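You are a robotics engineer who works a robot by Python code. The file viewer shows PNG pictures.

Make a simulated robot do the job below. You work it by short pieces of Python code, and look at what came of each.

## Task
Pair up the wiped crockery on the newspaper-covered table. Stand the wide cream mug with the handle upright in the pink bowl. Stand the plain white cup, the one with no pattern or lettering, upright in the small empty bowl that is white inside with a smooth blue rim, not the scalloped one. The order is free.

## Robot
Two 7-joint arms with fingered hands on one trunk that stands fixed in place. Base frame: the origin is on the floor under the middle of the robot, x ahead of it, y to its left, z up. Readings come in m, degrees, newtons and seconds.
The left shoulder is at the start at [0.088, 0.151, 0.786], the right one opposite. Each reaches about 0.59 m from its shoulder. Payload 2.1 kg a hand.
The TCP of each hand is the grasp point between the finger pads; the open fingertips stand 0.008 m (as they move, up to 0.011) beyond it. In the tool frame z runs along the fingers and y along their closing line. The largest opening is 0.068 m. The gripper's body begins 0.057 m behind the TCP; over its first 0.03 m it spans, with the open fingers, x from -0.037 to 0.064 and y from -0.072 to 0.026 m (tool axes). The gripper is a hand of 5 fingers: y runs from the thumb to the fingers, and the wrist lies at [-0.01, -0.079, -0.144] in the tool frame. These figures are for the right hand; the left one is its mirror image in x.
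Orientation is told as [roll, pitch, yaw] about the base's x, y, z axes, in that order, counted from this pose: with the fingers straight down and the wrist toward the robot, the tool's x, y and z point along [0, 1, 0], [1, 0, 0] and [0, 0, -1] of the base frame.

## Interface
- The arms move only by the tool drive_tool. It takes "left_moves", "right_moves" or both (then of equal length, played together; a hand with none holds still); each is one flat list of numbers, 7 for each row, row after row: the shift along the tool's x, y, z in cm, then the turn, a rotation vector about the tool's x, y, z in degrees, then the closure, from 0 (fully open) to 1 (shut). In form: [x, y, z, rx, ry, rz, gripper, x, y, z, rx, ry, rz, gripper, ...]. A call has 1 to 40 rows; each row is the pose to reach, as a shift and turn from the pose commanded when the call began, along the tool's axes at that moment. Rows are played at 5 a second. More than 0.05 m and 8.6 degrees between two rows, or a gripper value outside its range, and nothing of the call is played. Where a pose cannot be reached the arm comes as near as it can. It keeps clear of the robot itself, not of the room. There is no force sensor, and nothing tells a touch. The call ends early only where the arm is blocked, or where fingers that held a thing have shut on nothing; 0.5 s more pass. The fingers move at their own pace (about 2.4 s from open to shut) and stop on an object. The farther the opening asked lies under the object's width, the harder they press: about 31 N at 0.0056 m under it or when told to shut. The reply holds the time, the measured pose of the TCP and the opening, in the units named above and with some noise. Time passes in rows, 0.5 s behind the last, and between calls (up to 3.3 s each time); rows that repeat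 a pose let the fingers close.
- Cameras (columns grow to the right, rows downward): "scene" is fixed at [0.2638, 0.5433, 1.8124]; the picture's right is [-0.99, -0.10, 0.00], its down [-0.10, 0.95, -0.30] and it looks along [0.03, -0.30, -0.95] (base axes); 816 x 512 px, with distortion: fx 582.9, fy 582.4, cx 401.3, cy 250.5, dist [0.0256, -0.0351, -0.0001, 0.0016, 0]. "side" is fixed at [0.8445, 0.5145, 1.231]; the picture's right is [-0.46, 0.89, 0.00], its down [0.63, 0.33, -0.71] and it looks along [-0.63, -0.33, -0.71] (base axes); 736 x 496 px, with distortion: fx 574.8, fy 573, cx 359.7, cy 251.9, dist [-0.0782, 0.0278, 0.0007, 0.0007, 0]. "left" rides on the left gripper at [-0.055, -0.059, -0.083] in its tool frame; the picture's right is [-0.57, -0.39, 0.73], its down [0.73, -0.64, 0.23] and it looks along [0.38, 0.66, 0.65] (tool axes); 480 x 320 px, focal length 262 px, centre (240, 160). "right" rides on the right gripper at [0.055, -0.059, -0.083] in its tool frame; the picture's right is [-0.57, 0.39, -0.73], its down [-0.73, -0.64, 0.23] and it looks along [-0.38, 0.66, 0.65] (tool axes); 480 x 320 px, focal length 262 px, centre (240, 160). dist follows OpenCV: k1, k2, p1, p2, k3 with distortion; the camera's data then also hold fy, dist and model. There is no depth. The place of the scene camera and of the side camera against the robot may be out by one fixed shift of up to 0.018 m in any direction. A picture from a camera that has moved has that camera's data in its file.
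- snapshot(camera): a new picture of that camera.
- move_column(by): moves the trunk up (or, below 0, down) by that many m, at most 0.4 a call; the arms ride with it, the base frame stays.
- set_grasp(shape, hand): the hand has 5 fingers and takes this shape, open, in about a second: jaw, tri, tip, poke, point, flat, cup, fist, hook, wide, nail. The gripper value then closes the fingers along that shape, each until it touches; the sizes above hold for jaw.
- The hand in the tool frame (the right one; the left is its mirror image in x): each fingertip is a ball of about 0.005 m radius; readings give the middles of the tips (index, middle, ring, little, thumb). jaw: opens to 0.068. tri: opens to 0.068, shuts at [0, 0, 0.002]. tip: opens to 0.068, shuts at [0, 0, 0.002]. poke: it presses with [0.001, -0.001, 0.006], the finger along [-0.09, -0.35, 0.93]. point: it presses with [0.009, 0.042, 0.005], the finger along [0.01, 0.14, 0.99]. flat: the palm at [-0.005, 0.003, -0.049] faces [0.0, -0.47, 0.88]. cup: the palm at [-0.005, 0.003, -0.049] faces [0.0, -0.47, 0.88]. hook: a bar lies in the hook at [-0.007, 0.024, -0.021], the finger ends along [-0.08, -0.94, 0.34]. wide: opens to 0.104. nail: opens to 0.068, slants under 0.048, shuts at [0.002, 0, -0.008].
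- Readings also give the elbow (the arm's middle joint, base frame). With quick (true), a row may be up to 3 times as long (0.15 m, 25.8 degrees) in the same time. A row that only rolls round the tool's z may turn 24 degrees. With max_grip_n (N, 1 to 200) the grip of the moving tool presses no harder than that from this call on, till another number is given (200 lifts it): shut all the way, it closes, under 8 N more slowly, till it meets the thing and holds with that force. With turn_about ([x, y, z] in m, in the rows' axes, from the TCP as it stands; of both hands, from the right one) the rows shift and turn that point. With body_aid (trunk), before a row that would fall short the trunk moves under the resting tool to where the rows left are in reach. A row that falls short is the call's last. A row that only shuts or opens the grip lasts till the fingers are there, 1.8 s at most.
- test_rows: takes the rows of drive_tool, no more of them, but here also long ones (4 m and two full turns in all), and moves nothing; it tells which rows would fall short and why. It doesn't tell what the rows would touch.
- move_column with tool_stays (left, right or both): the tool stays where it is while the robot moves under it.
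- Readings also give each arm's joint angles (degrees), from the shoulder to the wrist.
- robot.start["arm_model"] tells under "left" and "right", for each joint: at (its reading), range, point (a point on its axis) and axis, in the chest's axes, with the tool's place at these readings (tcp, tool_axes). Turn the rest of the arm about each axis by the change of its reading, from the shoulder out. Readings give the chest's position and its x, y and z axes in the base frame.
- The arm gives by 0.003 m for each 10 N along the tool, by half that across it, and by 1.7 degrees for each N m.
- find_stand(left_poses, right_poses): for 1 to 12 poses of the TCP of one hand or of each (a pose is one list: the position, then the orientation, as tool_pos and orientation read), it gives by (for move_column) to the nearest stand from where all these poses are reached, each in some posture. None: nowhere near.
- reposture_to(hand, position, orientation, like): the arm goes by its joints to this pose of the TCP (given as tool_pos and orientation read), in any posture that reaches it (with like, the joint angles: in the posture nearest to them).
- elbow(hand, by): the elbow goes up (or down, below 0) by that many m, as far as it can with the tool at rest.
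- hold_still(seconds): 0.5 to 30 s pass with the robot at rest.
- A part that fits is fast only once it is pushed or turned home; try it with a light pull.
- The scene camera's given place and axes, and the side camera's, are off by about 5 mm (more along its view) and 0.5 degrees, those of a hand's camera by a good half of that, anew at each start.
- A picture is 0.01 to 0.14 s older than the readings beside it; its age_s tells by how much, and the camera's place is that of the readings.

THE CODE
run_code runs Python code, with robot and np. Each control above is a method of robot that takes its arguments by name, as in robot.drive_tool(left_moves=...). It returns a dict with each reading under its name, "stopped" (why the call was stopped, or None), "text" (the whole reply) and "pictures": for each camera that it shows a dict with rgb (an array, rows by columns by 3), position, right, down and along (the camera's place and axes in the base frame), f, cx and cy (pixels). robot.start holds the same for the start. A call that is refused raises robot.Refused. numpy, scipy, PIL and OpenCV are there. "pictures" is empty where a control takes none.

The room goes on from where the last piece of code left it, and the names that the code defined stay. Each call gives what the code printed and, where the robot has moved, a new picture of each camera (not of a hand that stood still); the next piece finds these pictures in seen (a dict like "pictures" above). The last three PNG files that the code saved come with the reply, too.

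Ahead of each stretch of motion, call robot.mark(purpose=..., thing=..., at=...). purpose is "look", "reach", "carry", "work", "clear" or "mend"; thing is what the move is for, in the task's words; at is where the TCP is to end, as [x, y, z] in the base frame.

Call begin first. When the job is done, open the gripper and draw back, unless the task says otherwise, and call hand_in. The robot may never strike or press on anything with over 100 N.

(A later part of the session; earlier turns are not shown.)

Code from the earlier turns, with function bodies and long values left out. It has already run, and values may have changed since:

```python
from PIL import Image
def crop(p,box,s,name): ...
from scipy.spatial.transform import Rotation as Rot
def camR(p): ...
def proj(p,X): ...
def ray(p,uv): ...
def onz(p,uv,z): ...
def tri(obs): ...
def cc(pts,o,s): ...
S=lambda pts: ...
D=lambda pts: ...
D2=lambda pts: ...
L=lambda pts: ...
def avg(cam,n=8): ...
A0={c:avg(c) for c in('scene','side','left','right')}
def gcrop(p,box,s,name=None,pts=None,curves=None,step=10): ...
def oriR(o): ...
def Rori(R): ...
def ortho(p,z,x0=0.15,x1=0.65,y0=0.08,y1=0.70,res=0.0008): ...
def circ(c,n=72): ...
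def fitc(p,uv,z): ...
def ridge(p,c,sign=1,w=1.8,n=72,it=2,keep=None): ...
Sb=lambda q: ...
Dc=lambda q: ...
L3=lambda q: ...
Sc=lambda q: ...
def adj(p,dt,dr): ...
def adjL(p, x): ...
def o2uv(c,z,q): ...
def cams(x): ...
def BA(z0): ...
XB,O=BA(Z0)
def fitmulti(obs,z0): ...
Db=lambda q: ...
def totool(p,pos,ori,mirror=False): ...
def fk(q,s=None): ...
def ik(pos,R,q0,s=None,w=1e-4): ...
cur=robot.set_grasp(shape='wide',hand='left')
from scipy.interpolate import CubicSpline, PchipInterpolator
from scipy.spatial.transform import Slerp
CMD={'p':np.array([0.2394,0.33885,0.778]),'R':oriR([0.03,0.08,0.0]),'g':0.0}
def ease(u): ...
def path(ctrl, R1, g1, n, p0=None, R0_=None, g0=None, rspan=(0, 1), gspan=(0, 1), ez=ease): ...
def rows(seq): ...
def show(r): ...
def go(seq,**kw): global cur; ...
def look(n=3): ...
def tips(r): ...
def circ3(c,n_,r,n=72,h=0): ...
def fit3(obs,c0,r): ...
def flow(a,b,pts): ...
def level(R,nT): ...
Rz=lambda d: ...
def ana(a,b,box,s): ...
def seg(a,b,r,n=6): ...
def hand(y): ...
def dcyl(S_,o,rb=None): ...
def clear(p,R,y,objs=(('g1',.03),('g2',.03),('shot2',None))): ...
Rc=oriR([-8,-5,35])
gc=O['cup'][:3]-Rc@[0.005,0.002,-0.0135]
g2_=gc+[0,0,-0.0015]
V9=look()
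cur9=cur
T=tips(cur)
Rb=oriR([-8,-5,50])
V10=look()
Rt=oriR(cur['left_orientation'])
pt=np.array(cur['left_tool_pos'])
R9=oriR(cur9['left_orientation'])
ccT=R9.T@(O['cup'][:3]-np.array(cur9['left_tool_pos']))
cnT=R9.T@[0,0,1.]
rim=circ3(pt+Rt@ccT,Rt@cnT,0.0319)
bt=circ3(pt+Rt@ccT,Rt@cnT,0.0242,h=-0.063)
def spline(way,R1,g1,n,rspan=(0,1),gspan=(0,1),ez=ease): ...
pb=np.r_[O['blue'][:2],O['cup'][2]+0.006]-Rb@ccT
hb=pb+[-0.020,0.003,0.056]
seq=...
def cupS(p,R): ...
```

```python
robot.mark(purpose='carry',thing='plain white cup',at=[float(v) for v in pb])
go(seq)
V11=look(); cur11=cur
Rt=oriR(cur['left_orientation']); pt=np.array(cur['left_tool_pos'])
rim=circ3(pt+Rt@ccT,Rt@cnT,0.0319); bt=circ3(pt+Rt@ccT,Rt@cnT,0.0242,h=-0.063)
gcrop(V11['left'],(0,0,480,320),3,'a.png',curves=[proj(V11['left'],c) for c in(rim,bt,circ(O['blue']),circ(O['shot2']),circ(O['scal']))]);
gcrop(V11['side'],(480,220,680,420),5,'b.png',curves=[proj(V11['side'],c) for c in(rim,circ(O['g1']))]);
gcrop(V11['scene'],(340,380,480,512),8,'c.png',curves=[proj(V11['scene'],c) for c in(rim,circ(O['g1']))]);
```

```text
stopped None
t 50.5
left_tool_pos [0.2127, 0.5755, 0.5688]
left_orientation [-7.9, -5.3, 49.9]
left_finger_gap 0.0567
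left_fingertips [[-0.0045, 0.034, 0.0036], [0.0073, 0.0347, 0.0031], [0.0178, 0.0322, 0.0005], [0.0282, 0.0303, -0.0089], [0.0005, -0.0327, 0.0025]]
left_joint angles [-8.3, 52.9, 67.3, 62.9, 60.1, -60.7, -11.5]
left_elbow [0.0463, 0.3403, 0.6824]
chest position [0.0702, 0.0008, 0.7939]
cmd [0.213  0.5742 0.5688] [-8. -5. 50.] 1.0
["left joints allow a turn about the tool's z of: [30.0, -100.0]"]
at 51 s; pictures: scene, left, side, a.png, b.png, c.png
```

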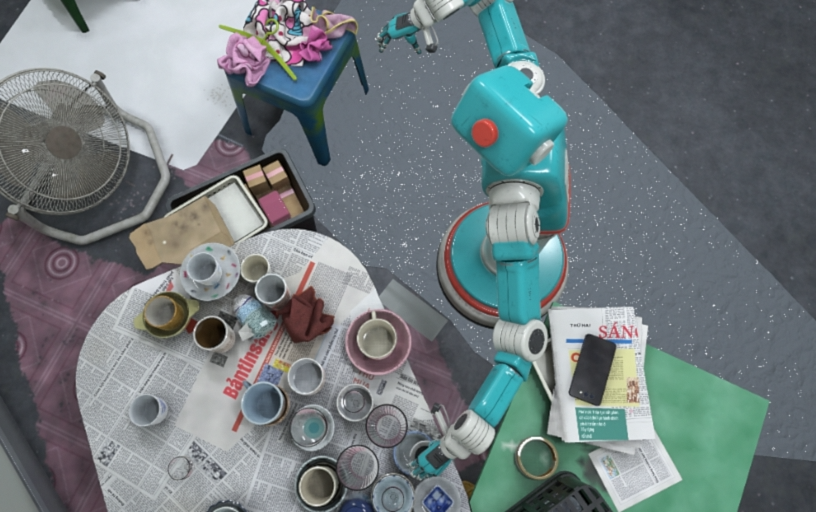

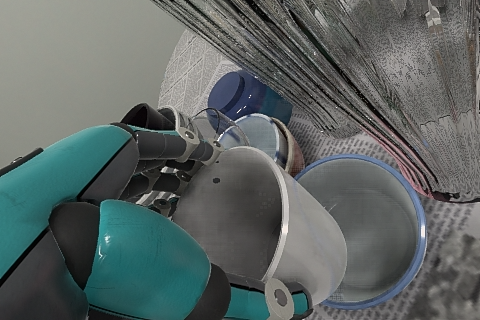

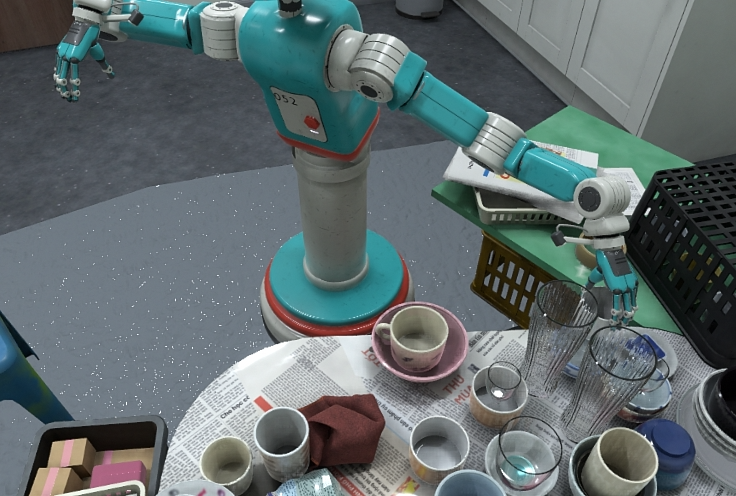

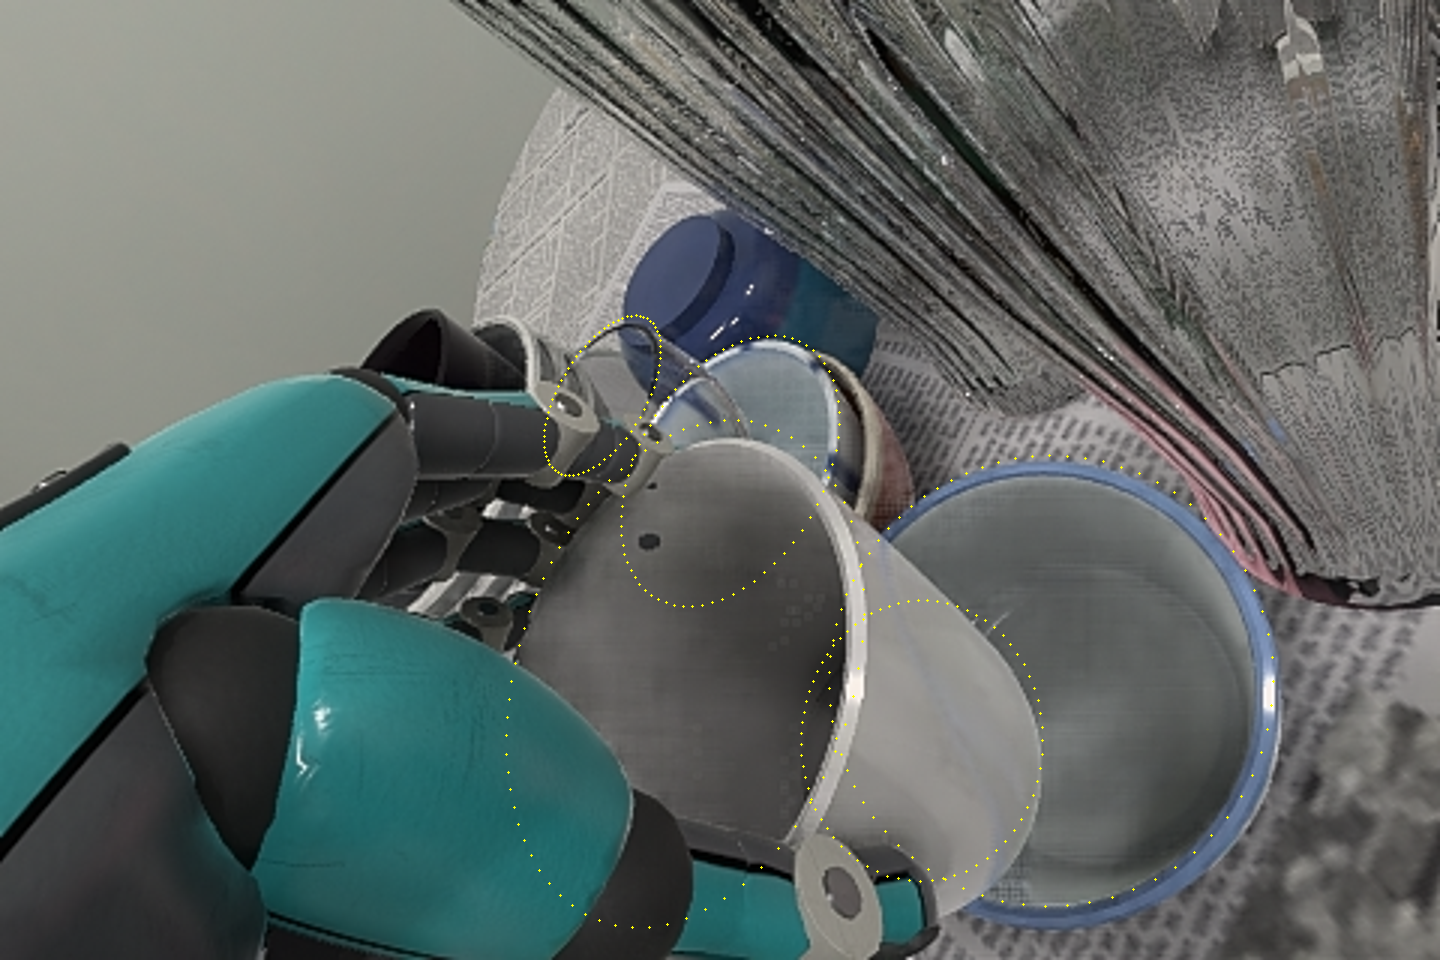

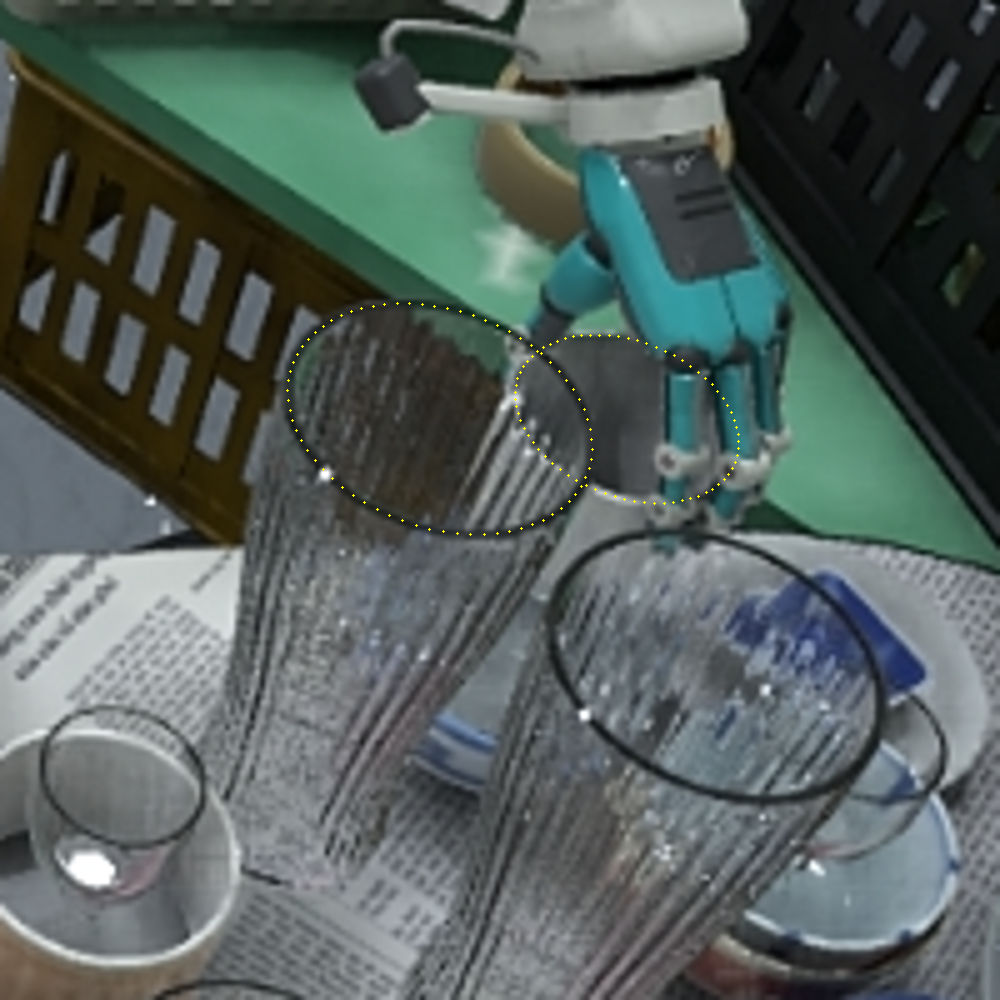

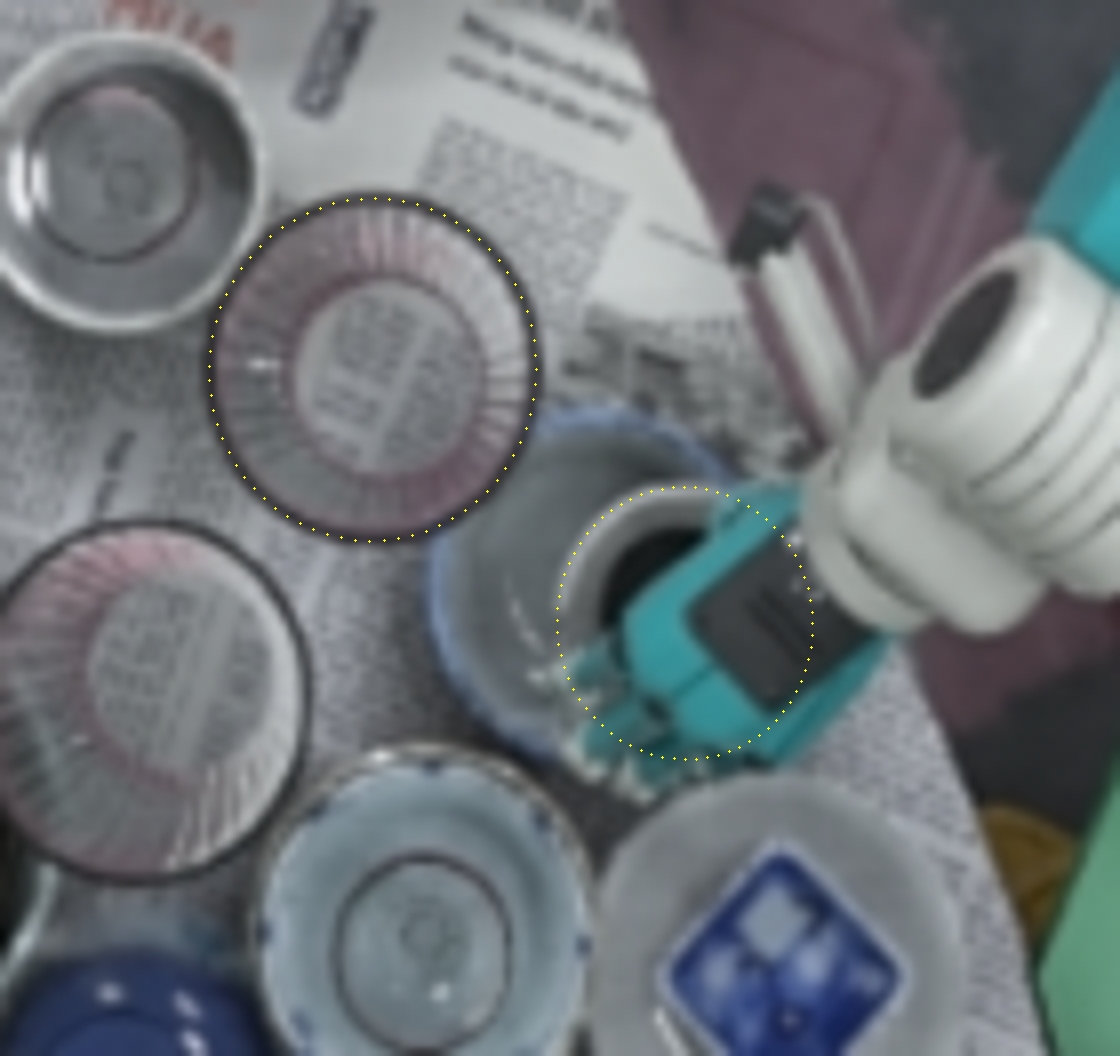

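```python
pb2=pb+[-0.001,0.0,0.0]
seq=path([pb2+[-0.006,0.002,0.05],pb2+[-0.001,0.001,0.025],pb2],Rb,1.0,11)
for p,R,g in seq:
    S_=cupS(p,R); b=S_[24:,:3].mean(0); print(p,clear(p,R,0.036),int(1000*dcyl(S_,O['g1'],0.03)),'bottom z %.3f off %.3f'%(b[2],np.hypot(*(b[:2]-O['blue'][:2]))))
t=robot.test_rows(left_moves=rows(seq))['text']; assert t.startswith('every row'),t
robot.mark(purpose='carry',thing='plain white cup',at=[float(v) for v in pb2])
go(seq)
V12=look(); cur12=cur
Image.fromarray(np.hstack([ana(V11['left'],V12['left'],(170,110,390,320),4),gcrop(V12['left'],(170,110,390,320),4)])).save('a.png')
gcrop(V12['side'],(480,220,680,420),5,'b.png',curves=[proj(V12['side'],circ(O['g1']))]);
gcrop(V12['scene'],(340,380,480,512),8,'c.png',curves=[proj(V12['scene'],c) for c in(circ(O['blue']),circ(O['g1']))]);
```

```text
[0.2141 0.5741 0.5683] {'fing': 39, 'thumb': 47, 'palm': 38, 'cam': 39, 'wrist': 61} 24 bottom z 0.514 off 0.019
[0.217  0.5739 0.5661] {'fing': 37, 'thumb': 44, 'palm': 35, 'cam': 36, 'wrist': 57} 21 bottom z 0.512 off 0.016
[0.2208 0.5735 0.5618] {'fing': 34, 'thumb': 41, 'palm': 32, 'cam': 32, 'wrist': 52} 18 bottom z 0.508 off 0.012
[0.2243 0.5731 0.5554] {'fing': 31, 'thumb': 38, 'palm': 30, 'cam': 29, 'wrist': 47} 16 bottom z 0.501 off 0.009
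[0.2271 0.5727 0.5475] {'fing': 30, 'thumb': 35, 'palm': 28, 'cam': 27, 'wrist': 42} 14 bottom z 0.493 off 0.006
[0.2291 0.5723 0.539 ] {'fing': 28, 'thumb': 34, 'palm': 27, 'cam': 26, 'wrist': 39} 12 bottom z 0.485 off 0.004
[0.2305 0.572  0.5307] {'fing': 28, 'thumb': 33, 'palm': 26, 'cam': 25, 'wrist': 38} 11 bottom z 0.477 off 0.002
[0.2313 0.5717 0.5234] {'fing': 27, 'thumb': 33, 'palm': 25, 'cam': 25, 'wrist': 38} 11 bottom z 0.469 off 0.002
[0.2317 0.5714 0.5177] {'fing': 27, 'thumb': 32, 'palm': 25, 'cam': 25, 'wrist': 37} 11 bottom z 0.464 off 0.001
[0.2319 0.5713 0.5141] {'fing': 27, 'thumb': 32, 'palm': 25, 'cam': 25, 'wrist': 37} 11 bottom z 0.460 off 0.001
[0.232  0.5712 0.5128] {'fing': 27, 'thumb': 32, 'palm': 25, 'cam': 25, 'wrist': 37} 11 bottom z 0.459 off 0.001
stopped None
t 53.1
left_tool_pos [0.2321, 0.5721, 0.5139]
left_orientation [-8.1, -5.4, 49.9]
left_finger_gap 0.0565
left_fingertips [[-0.0038, 0.033, 0.0017], [0.0071, 0.0339, 0.0027], [0.0178, 0.0322, 0.0005], [0.0282, 0.0303, -0.0089], [0.0005, -0.0327, 0.0025]]
left_joint angles [2.0, 51.4, 55.0, 51.9, 60.2, -50.0, -17.1]
left_elbow [0.0686, 0.3346, 0.6668]
chest position [0.0701, 0.0005, 0.794]
cmd [0.232  0.5712 0.5128] [-8. -5. 50.] 1.0
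["left joints allow a turn about the tool's z of: [10.0, -90.0]"]
at 53 s; pictures: scene, left, side, a.png, b.png, c.png
```

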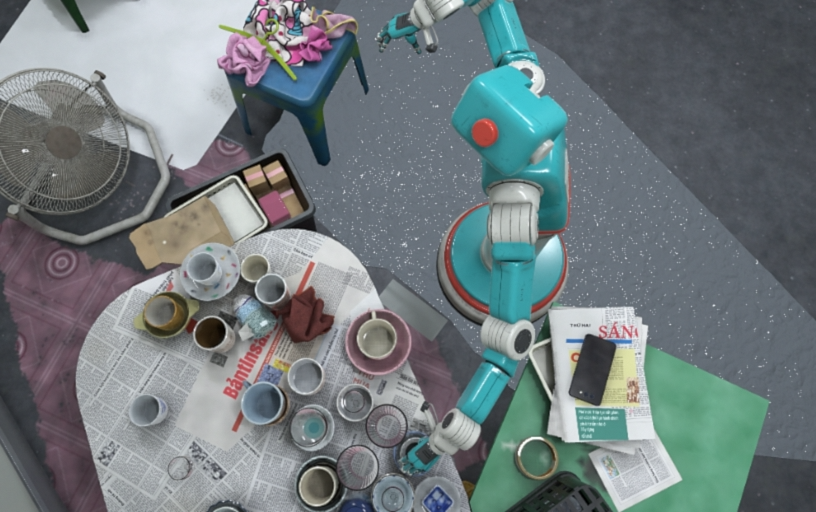

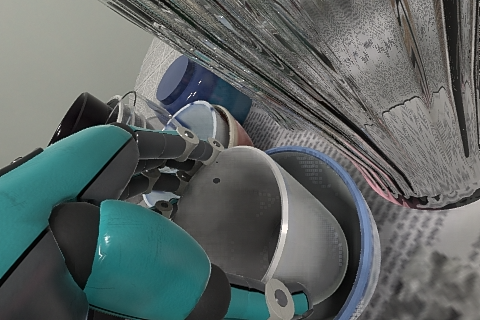

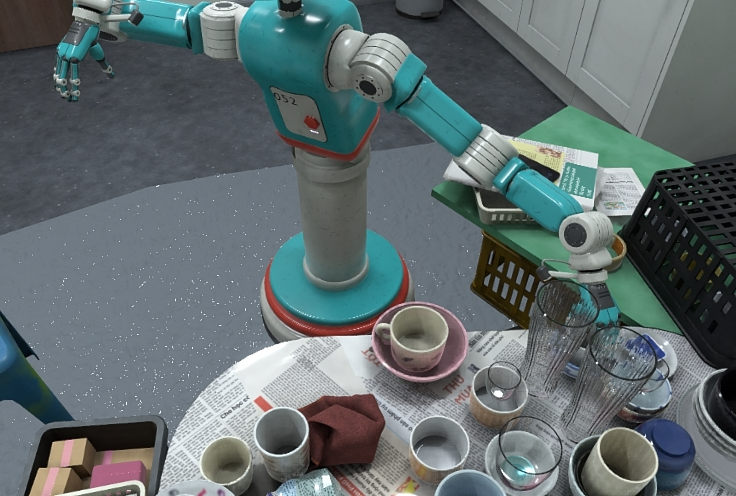

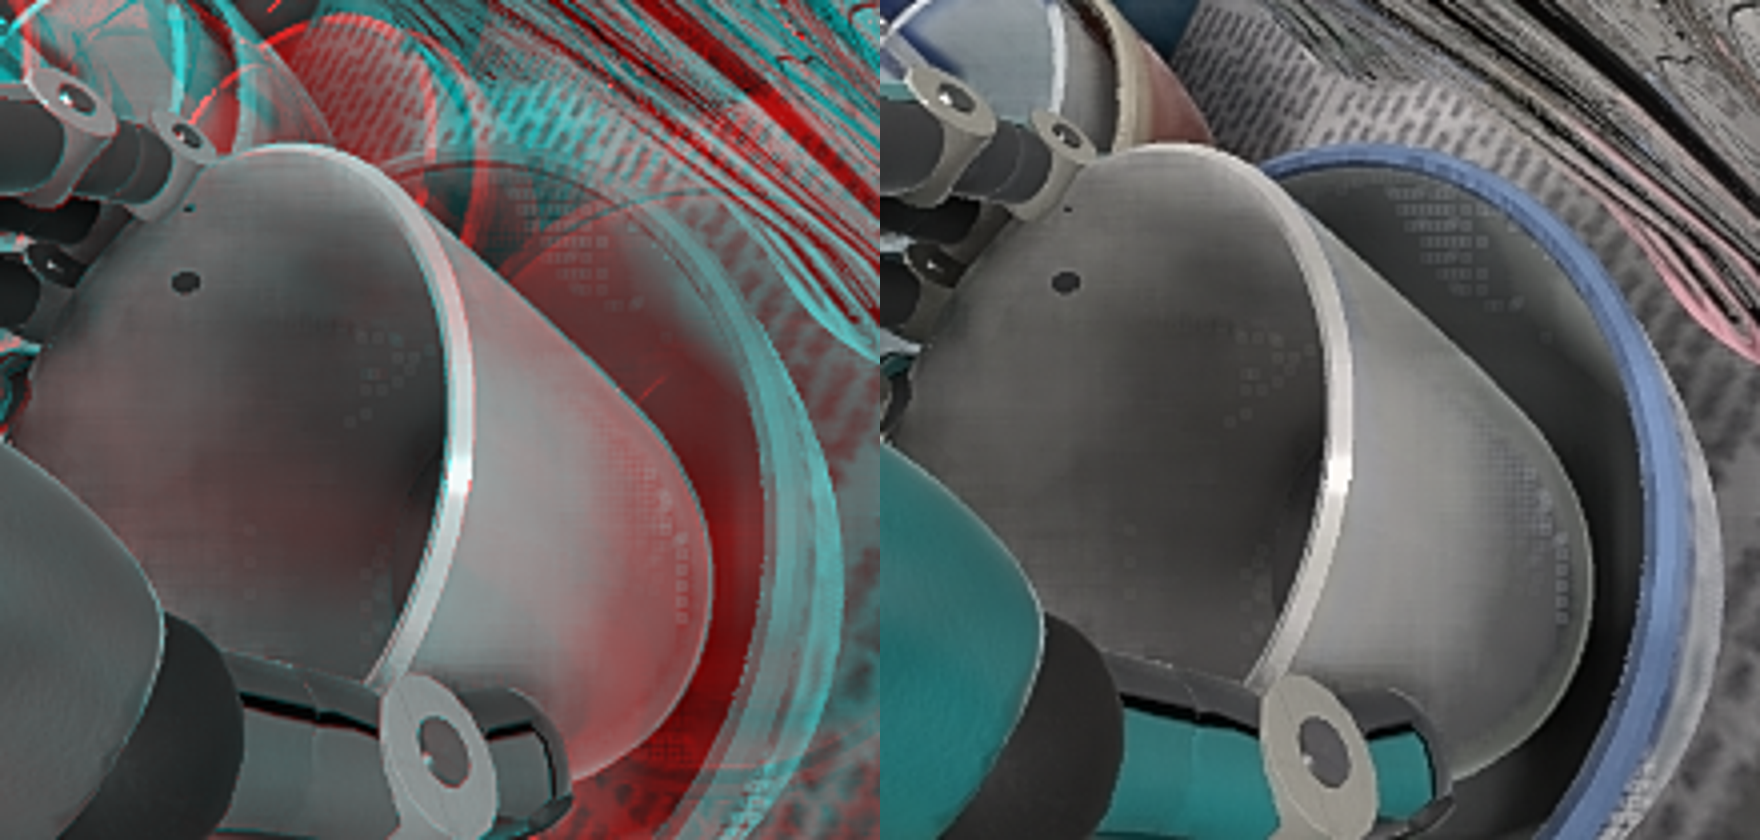

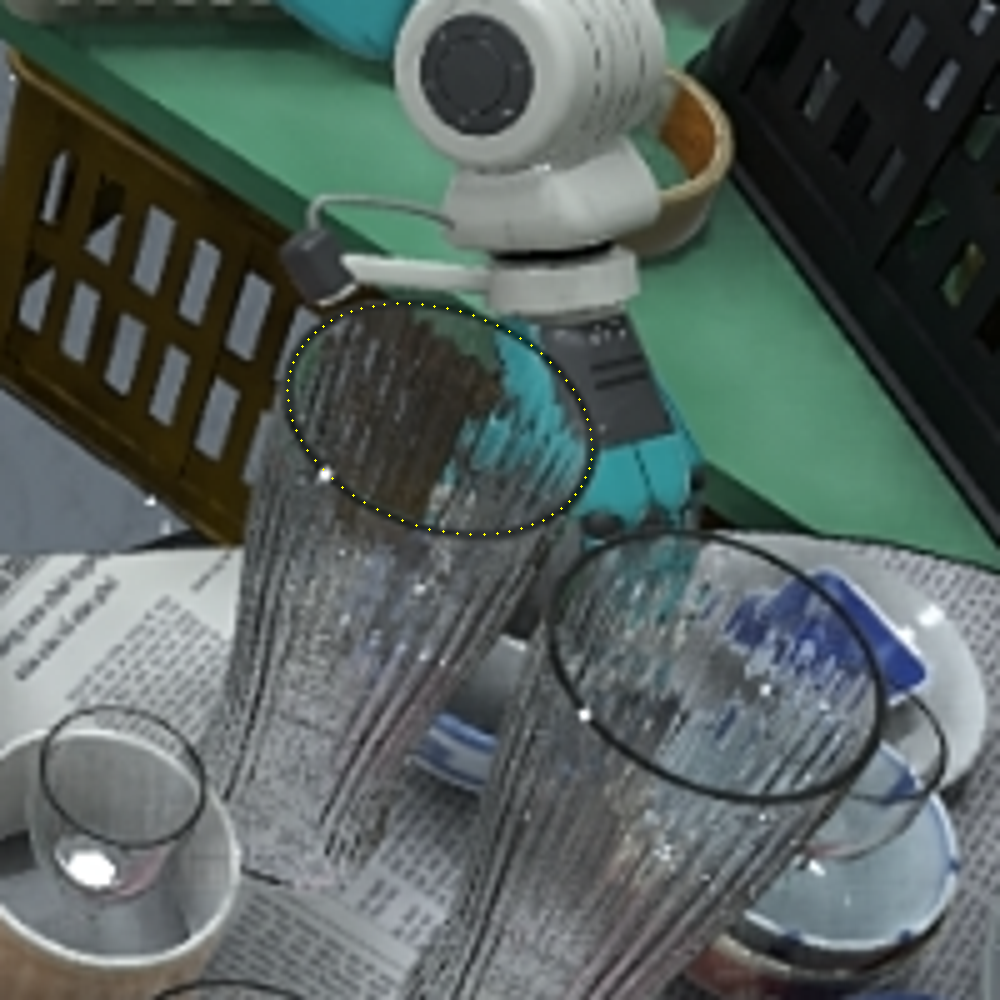

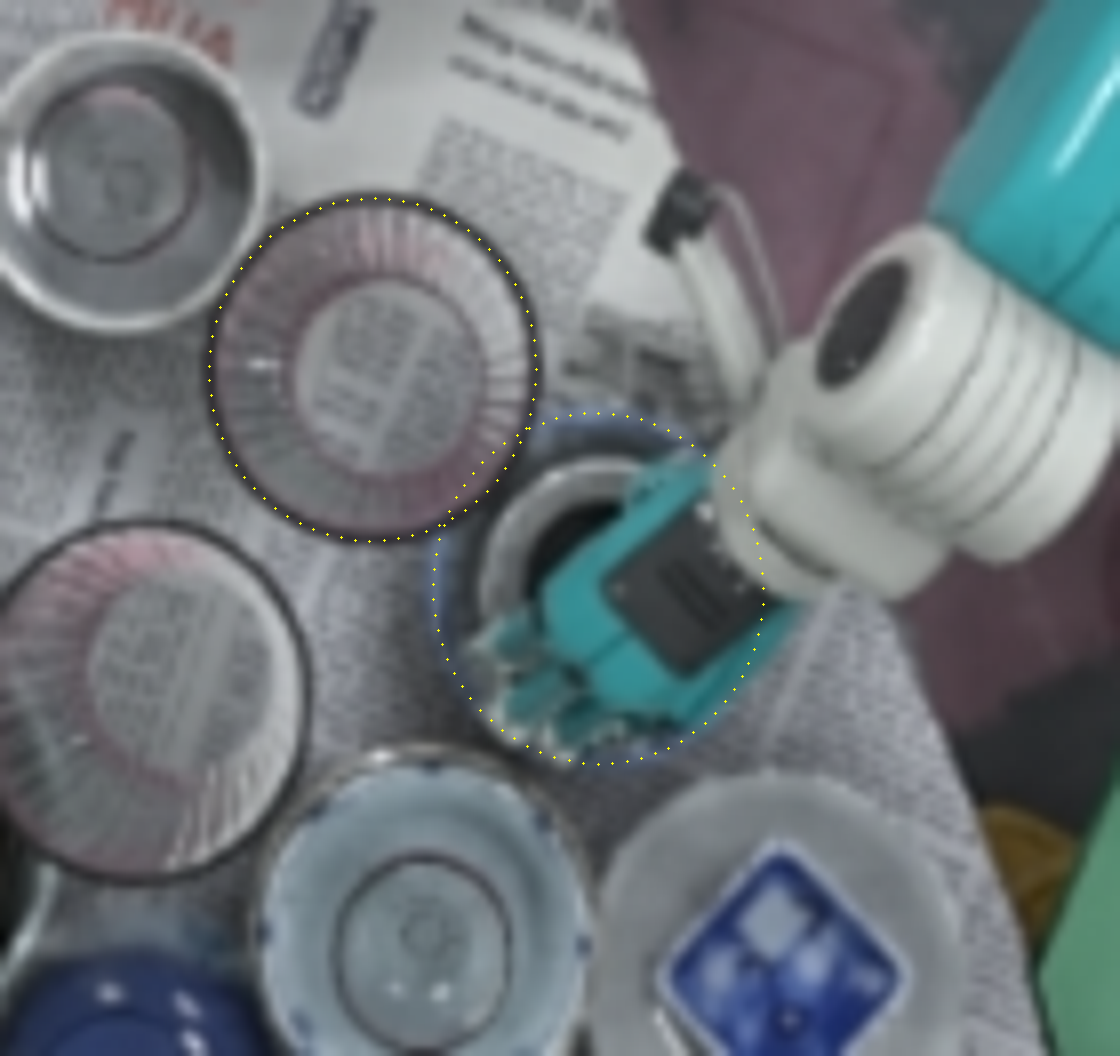

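```python
pb3=pb2+[0,0,-0.0015]
go([(pb2+[0,0,-0.001],Rb,1.0),(pb3,Rb,1.0)])
V13=look(5); cur13=cur
print(V12['left']['position'],V13['left']['position'])
Image.fromarray(ana(V12['left'],V13['left'],(170,110,400,320),5)).save('a.png')
```

```text
stopped None
t 53.5
left_tool_pos [0.2321, 0.5722, 0.5137]
left_orientation [-8.1, -5.5, 49.9]
left_finger_gap 0.0557
left_fingertips [[-0.0038, 0.033, 0.0017], [0.0071, 0.0339, 0.0027], [0.0178, 0.0322, 0.0005], [0.0282, 0.0303, -0.0089], [0.0005, -0.0327, 0.0025]]
left_joint angles [2.1, 51.4, 54.9, 51.7, 60.3, -49.9, -17.3]
left_elbow [0.0707, 0.334, 0.6661]
chest position [0.07, 0.0002, 0.794]
cmd [0.232  0.5712 0.5113] [-8. -5. 50.] 1.0
["left joints allow a turn about the tool's z of: [10.0, -90.0]"]
[0.2237 0.4951 0.5954] [0.2236 0.4951 0.595 ]
at 54 s; pictures: scene, side, a.png
```

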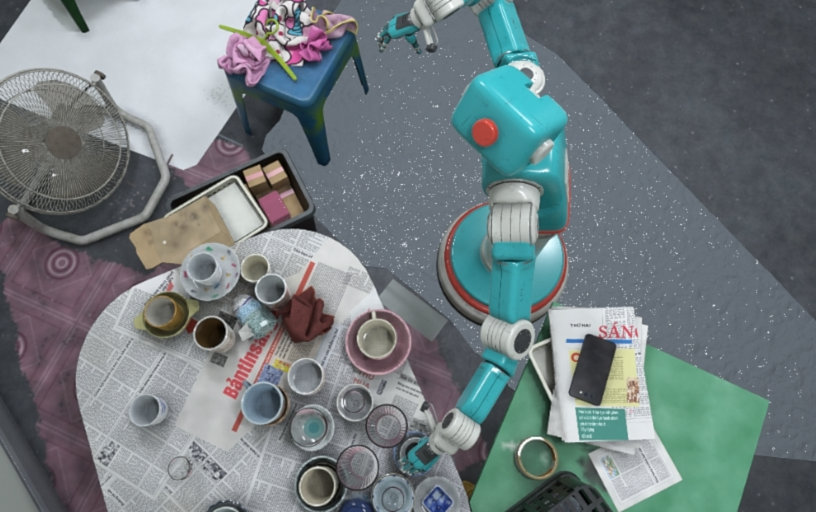

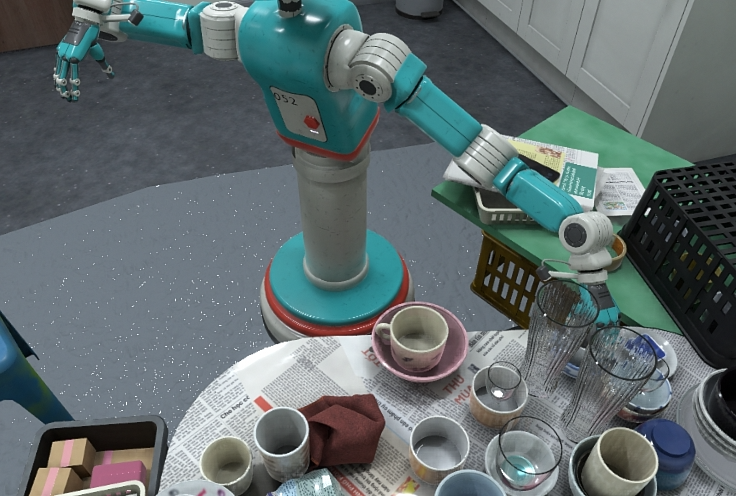

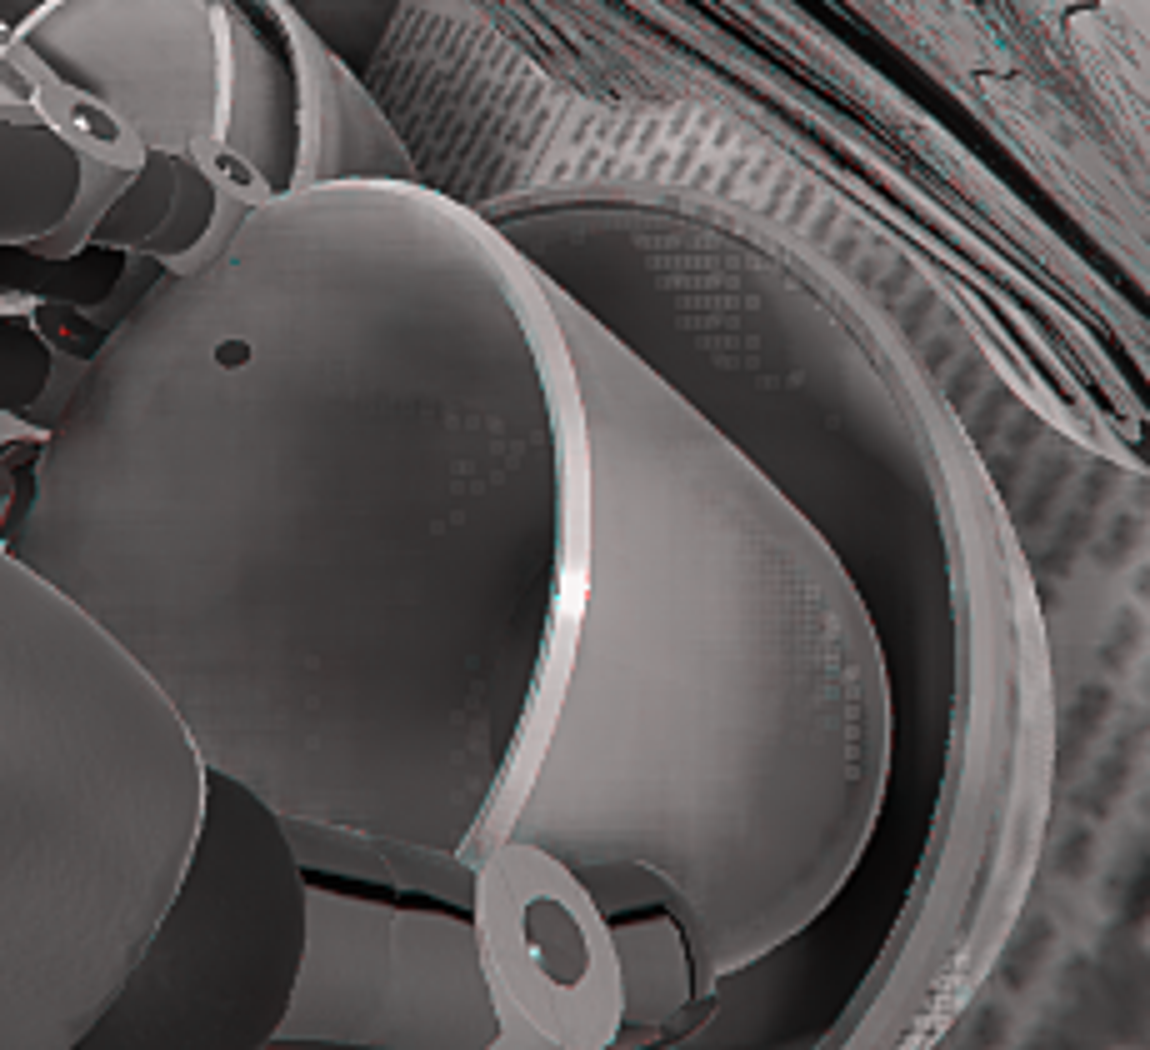

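```python
end=np.array([0.195,0.41,0.70]); Re=oriR([0,-3,30])
robot.mark(purpose='clear',thing='plain white cup',at=[float(v) for v in end])
pr=pb3+[0,0.0005,0.0025]
go([(pr,Rb,0.40),(pr,Rb,0.23)])
assert cur['left_finger_gap']>0.072 and cur['stopped'] is None
seq=spline([pr+[-0.001,0.0005,0.028],pr+[-0.016,0.002,0.060],[0.185,0.545,0.615],[0.172,0.485,0.665],end],Re,0.0,19,rspan=(0.5,1),gspan=(0.6,0.95))
ok=True; O['cup2']=np.r_[O['blue'][:2],0.529,0.0319]
for p,R,g in seq:
    y=0.005+0.052*(1-g); c=clear(p,R,y)
    T=p+np.array([[-.004,y,0],[.008,y,0],[.018,y,-.002],[.029,y-.004,-.014],[0,-y,-.002]])@R.T; a=dcyl(np.c_[T,np.full(5,.005)],O['cup2'])
    print(p,round(g,2),c,round(a,4)); ok&=min(c.values())>=15 and a>0.002
t=robot.test_rows(left_moves=rows(seq))['text']; print(t)
assert ok and t.startswith('every row')
go(seq)
V14=look(6)
gcrop(V14['scene'],(320,290,480,512),5,'a.png');
gcrop(V14['side'],(360,260,700,440),4,'b.png');
Image.fromarray(ana(A0['scene'],V14['scene'],(60,210,720,512),2)).save('c.png')
```

```text
stopped None
t 54.9
left_tool_pos [0.2311, 0.5711, 0.5136]
left_orientation [-8.0, -5.2, 49.8]
left_finger_gap 0.0805
left_fingertips [[-0.0041, 0.044, -0.001], [0.0071, 0.0459, -0.0004], [0.0185, 0.0446, -0.0033], [0.0292, 0.0433, -0.0172], [-0.0015, -0.0451, -0.0024]]
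left_joint angles [2.1, 51.4, 54.9, 51.5, 60.3, -50.0, -17.4]
left_elbow [0.0686, 0.3323, 0.6653]
chest position [0.0702, 0.0008, 0.7939]
cmd [0.232  0.5717 0.5138] [-8. -5. 50.] 0.23
["left joints allow a turn about the tool's z of: [10.0, -90.0]"]
[0.232  0.5718 0.5159] 0.23 {'fing': 18, 'thumb': 32, 'palm': 25, 'cam': 25, 'wrist': 37} 0.006
[0.2319 0.5718 0.5219] 0.23 {'fing': 18, 'thumb': 32, 'palm': 25, 'cam': 25, 'wrist': 37} 0.006
[0.2316 0.572  0.5314] 0.23 {'fing': 18, 'thumb': 32, 'palm': 25, 'cam': 24, 'wrist': 37} 0.0071
[0.2307 0.5723 0.544 ] 0.23 {'fing': 19, 'thumb': 32, 'palm': 25, 'cam': 24, 'wrist': 38} 0.0133
[0.2249 0.5731 0.5591] 0.23 {'fing': 26, 'thumb': 37, 'palm': 29, 'cam': 29, 'wrist': 47} 0.0273
[0.2152 0.5737 0.5752] 0.23 {'fing': 35, 'thumb': 46, 'palm': 36, 'cam': 41, 'wrist': 62} 0.0443
[0.2032 0.5674 0.5906] 0.23 {'fing': 42, 'thumb': 56, 'palm': 43, 'cam': 59, 'wrist': 79} 0.0594
[0.1903 0.5538 0.6058] 0.23 {'fing': 41, 'thumb': 68, 'palm': 53, 'cam': 82, 'wrist': 96} 0.0746
[0.1826 0.5391 0.6214] 0.23 {'fing': 38, 'thumb': 78, 'palm': 63, 'cam': 102, 'wrist': 111} 0.0902
[0.1772 0.5222 0.6374] 0.23 {'fing': 35, 'thumb': 89, 'palm': 74, 'cam': 124, 'wrist': 126} 0.1063
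[0.1734 0.5035 0.6525] 0.22 {'fing': 34, 'thumb': 103, 'palm': 87, 'cam': 146, 'wrist': 141} 0.1219
[0.172  0.4851 0.665 ] 0.16 {'fing': 39, 'thumb': 115, 'palm': 99, 'cam': 166, 'wrist': 154} 0.1364
[0.1735 0.4678 0.675 ] 0.12 {'fing': 45, 'thumb': 126, 'palm': 110, 'cam': 182, 'wrist': 164} 0.1494
[0.1773 0.4518 0.6833] 0.07 {'fing': 52, 'thumb': 134, 'palm': 119, 'cam': 195, 'wrist': 172} 0.1609
[0.1822 0.4377 0.6897] 0.04 {'fing': 59, 'thumb': 142, 'palm': 127, 'cam': 206, 'wrist': 179} 0.1712
[0.1871 0.426  0.6945] 0.01 {'fing': 65, 'thumb': 148, 'palm': 133, 'cam': 215, 'wrist': 184} 0.1798
[0.1913 0.4172 0.6976] 0.0 {'fing': 70, 'thumb': 152, 'palm': 137, 'cam': 221, 'wrist': 188} 0.1865
[0.194  0.4118 0.6994] 0.0 {'fing': 73, 'thumb': 155, 'palm': 139, 'cam': 224, 'wrist': 190} 0.1907
[0.195 0.41  0.7  ] 0.0 {'fing': 74, 'thumb': 156, 'palm': 140, 'cam': 226, 'wrist': 191} 0.1921
every row is in reach
left fingertips at the last pose, as now bent (base frame): [[0.235, 0.428, 0.703], [0.23, 0.438, 0.702], [0.225, 0.447, 0.705], [0.217, 0.455, 0.719], [0.157, 0.386, 0.699]]
stopped None
t 59.2
left_tool_pos [0.1952, 0.4096, 0.7005]
left_orientation [0.1, -3.2, 30.0]
left_finger_gap 0.1036
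left_fingertips [[-0.0032, 0.0553, -0.01], [0.008, 0.056, -0.0087], [0.0176, 0.0564, -0.0111], [0.0297, 0.0521, -0.0266], [0.0004, -0.0557, -0.0101]]
left_joint angles [-27.1, 43.6, 95.2, 127.7, 73.0, -99.4, 11.3]
left_elbow [-0.0116, 0.3218, 0.6881]
chest position [0.07, 0.0006, 0.7941]
cmd [0.195 0.41  0.7  ] [ 0. -3. 30.] 0.0
["left joints allow a turn about the tool's z of: [110.0, -70.0]"]
at 59 s; pictures: scene, left, side, a.png, b.png, c.png
```

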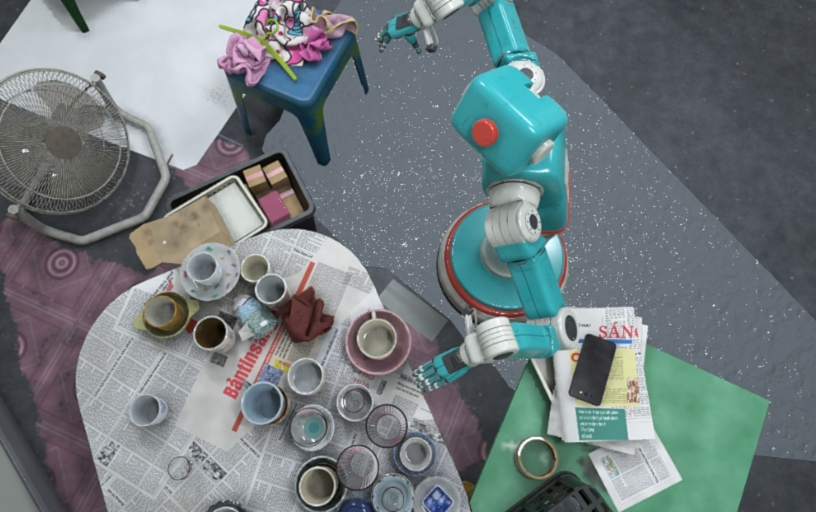

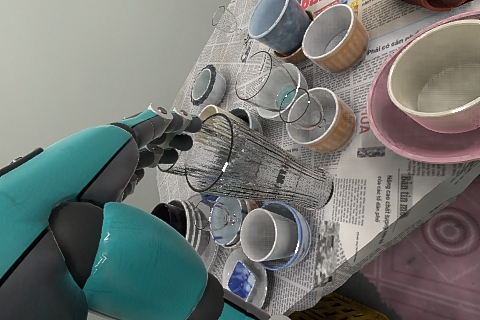

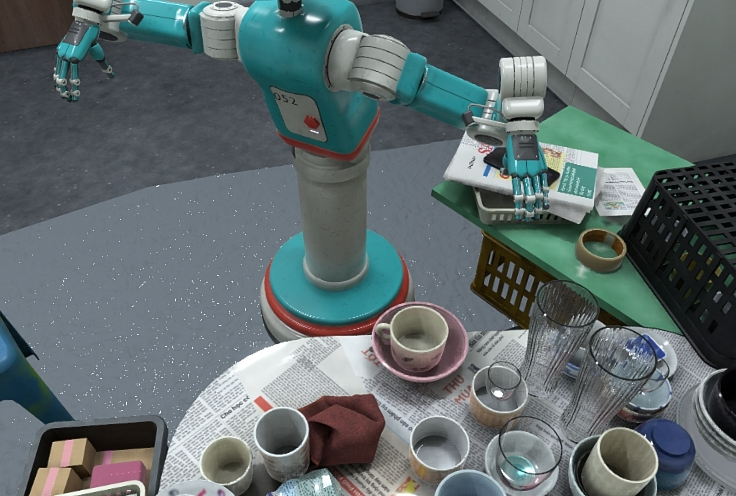

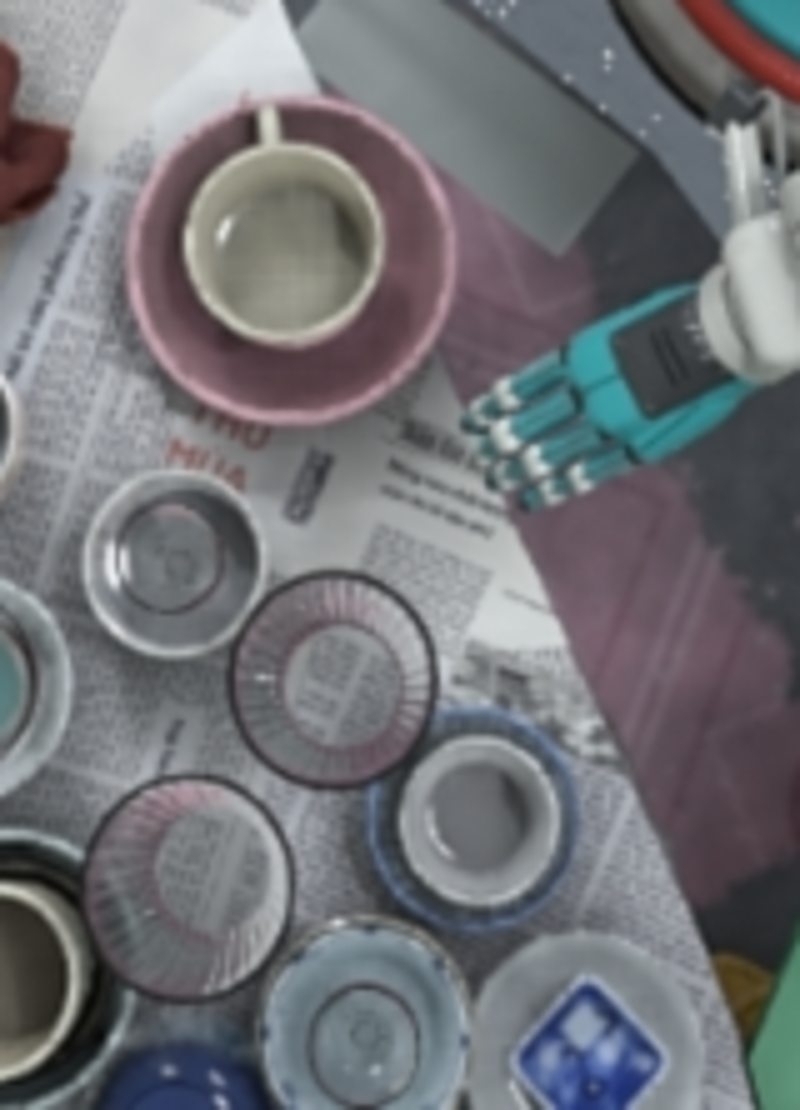

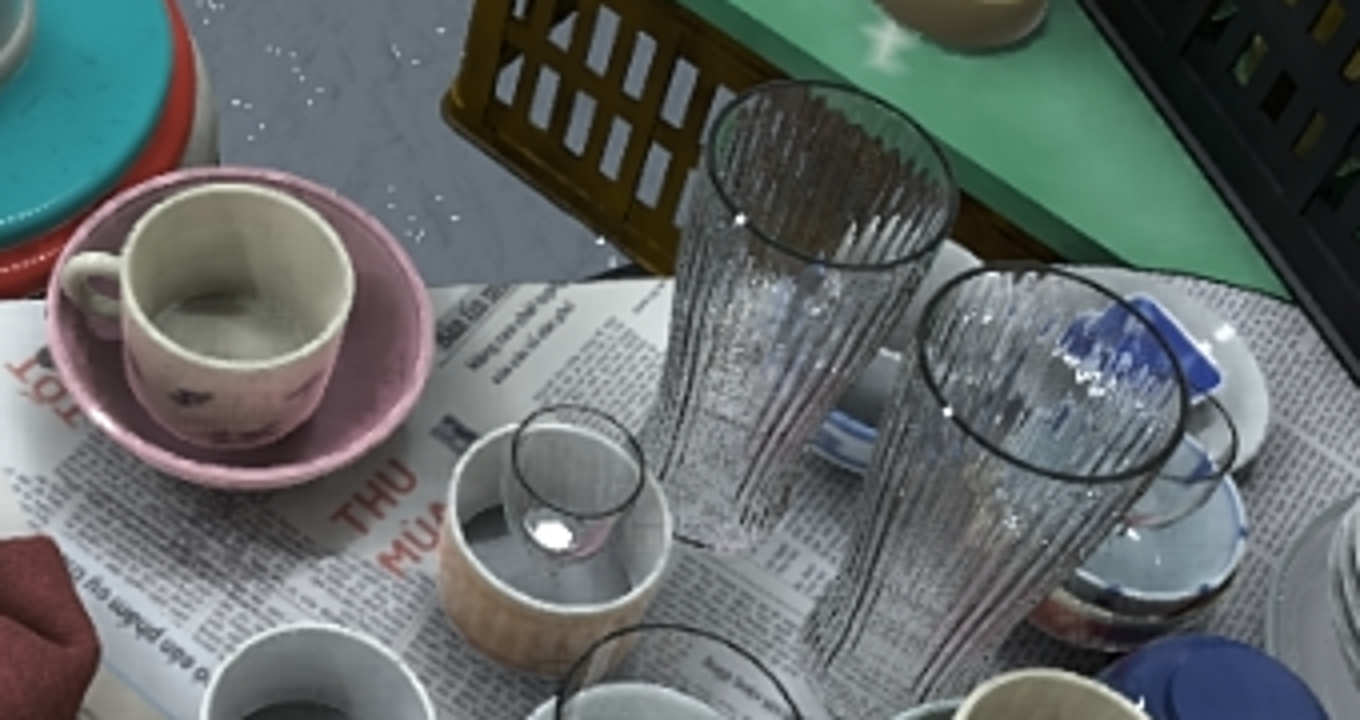

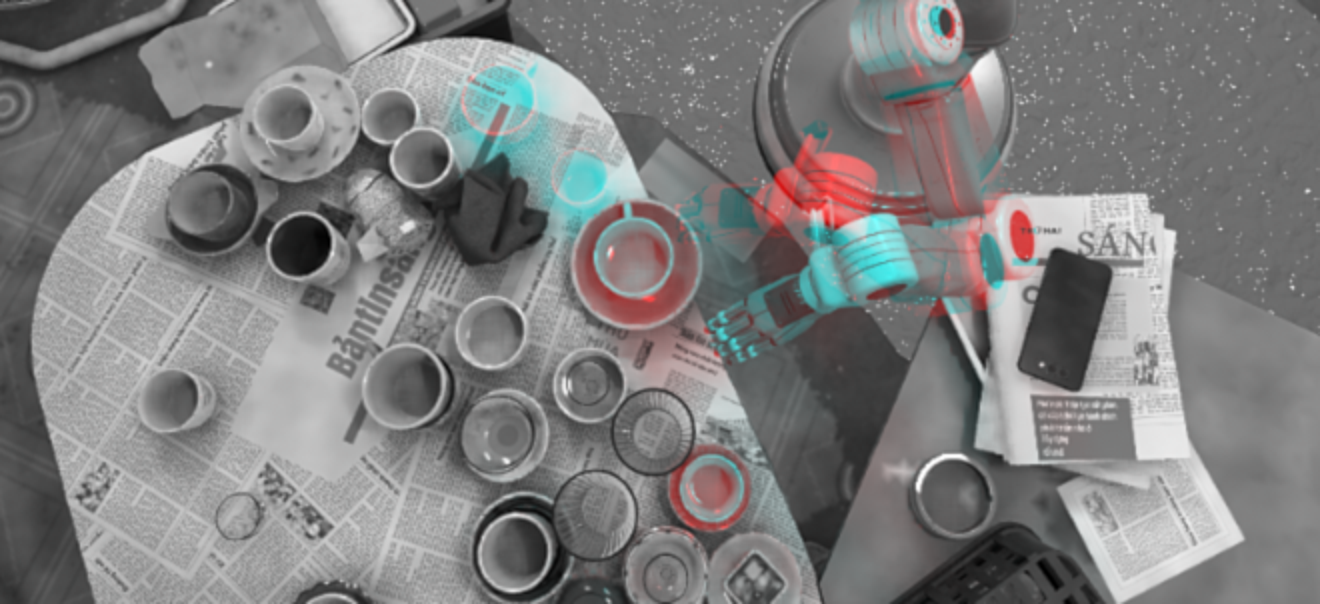

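```python
for n,c0,cs in[('mug',O['mug2'],('scene','side','left')),('cup',np.array([0.2255,0.577,0.529,0.0319]),('scene','left'))]:
    obs=[(V14[c],ridge(V14[c],c0,1,w=2.2)[1],1) for c in cs]
    print(n,end=' '); fit3(obs,c0[:3],c0[3])
print(O['pink'],O['blue'])
gcrop(V14['left'],(200,0,480,300),4,'a.png');
```

```text
mug centre [0.3333 0.3433 0.5279] axis [-0.0071  0.0104  0.9999] tilt 0.7 rms 0.38
cup centre [0.2256 0.5765 0.5279] axis [-0.0047  0.0029  1.    ] tilt 0.3 rms 0.29
[0.3308 0.3461 0.5    0.0744] [0.2279 0.576  0.4976 0.0442]
at 59 s; pictures: a.png
```

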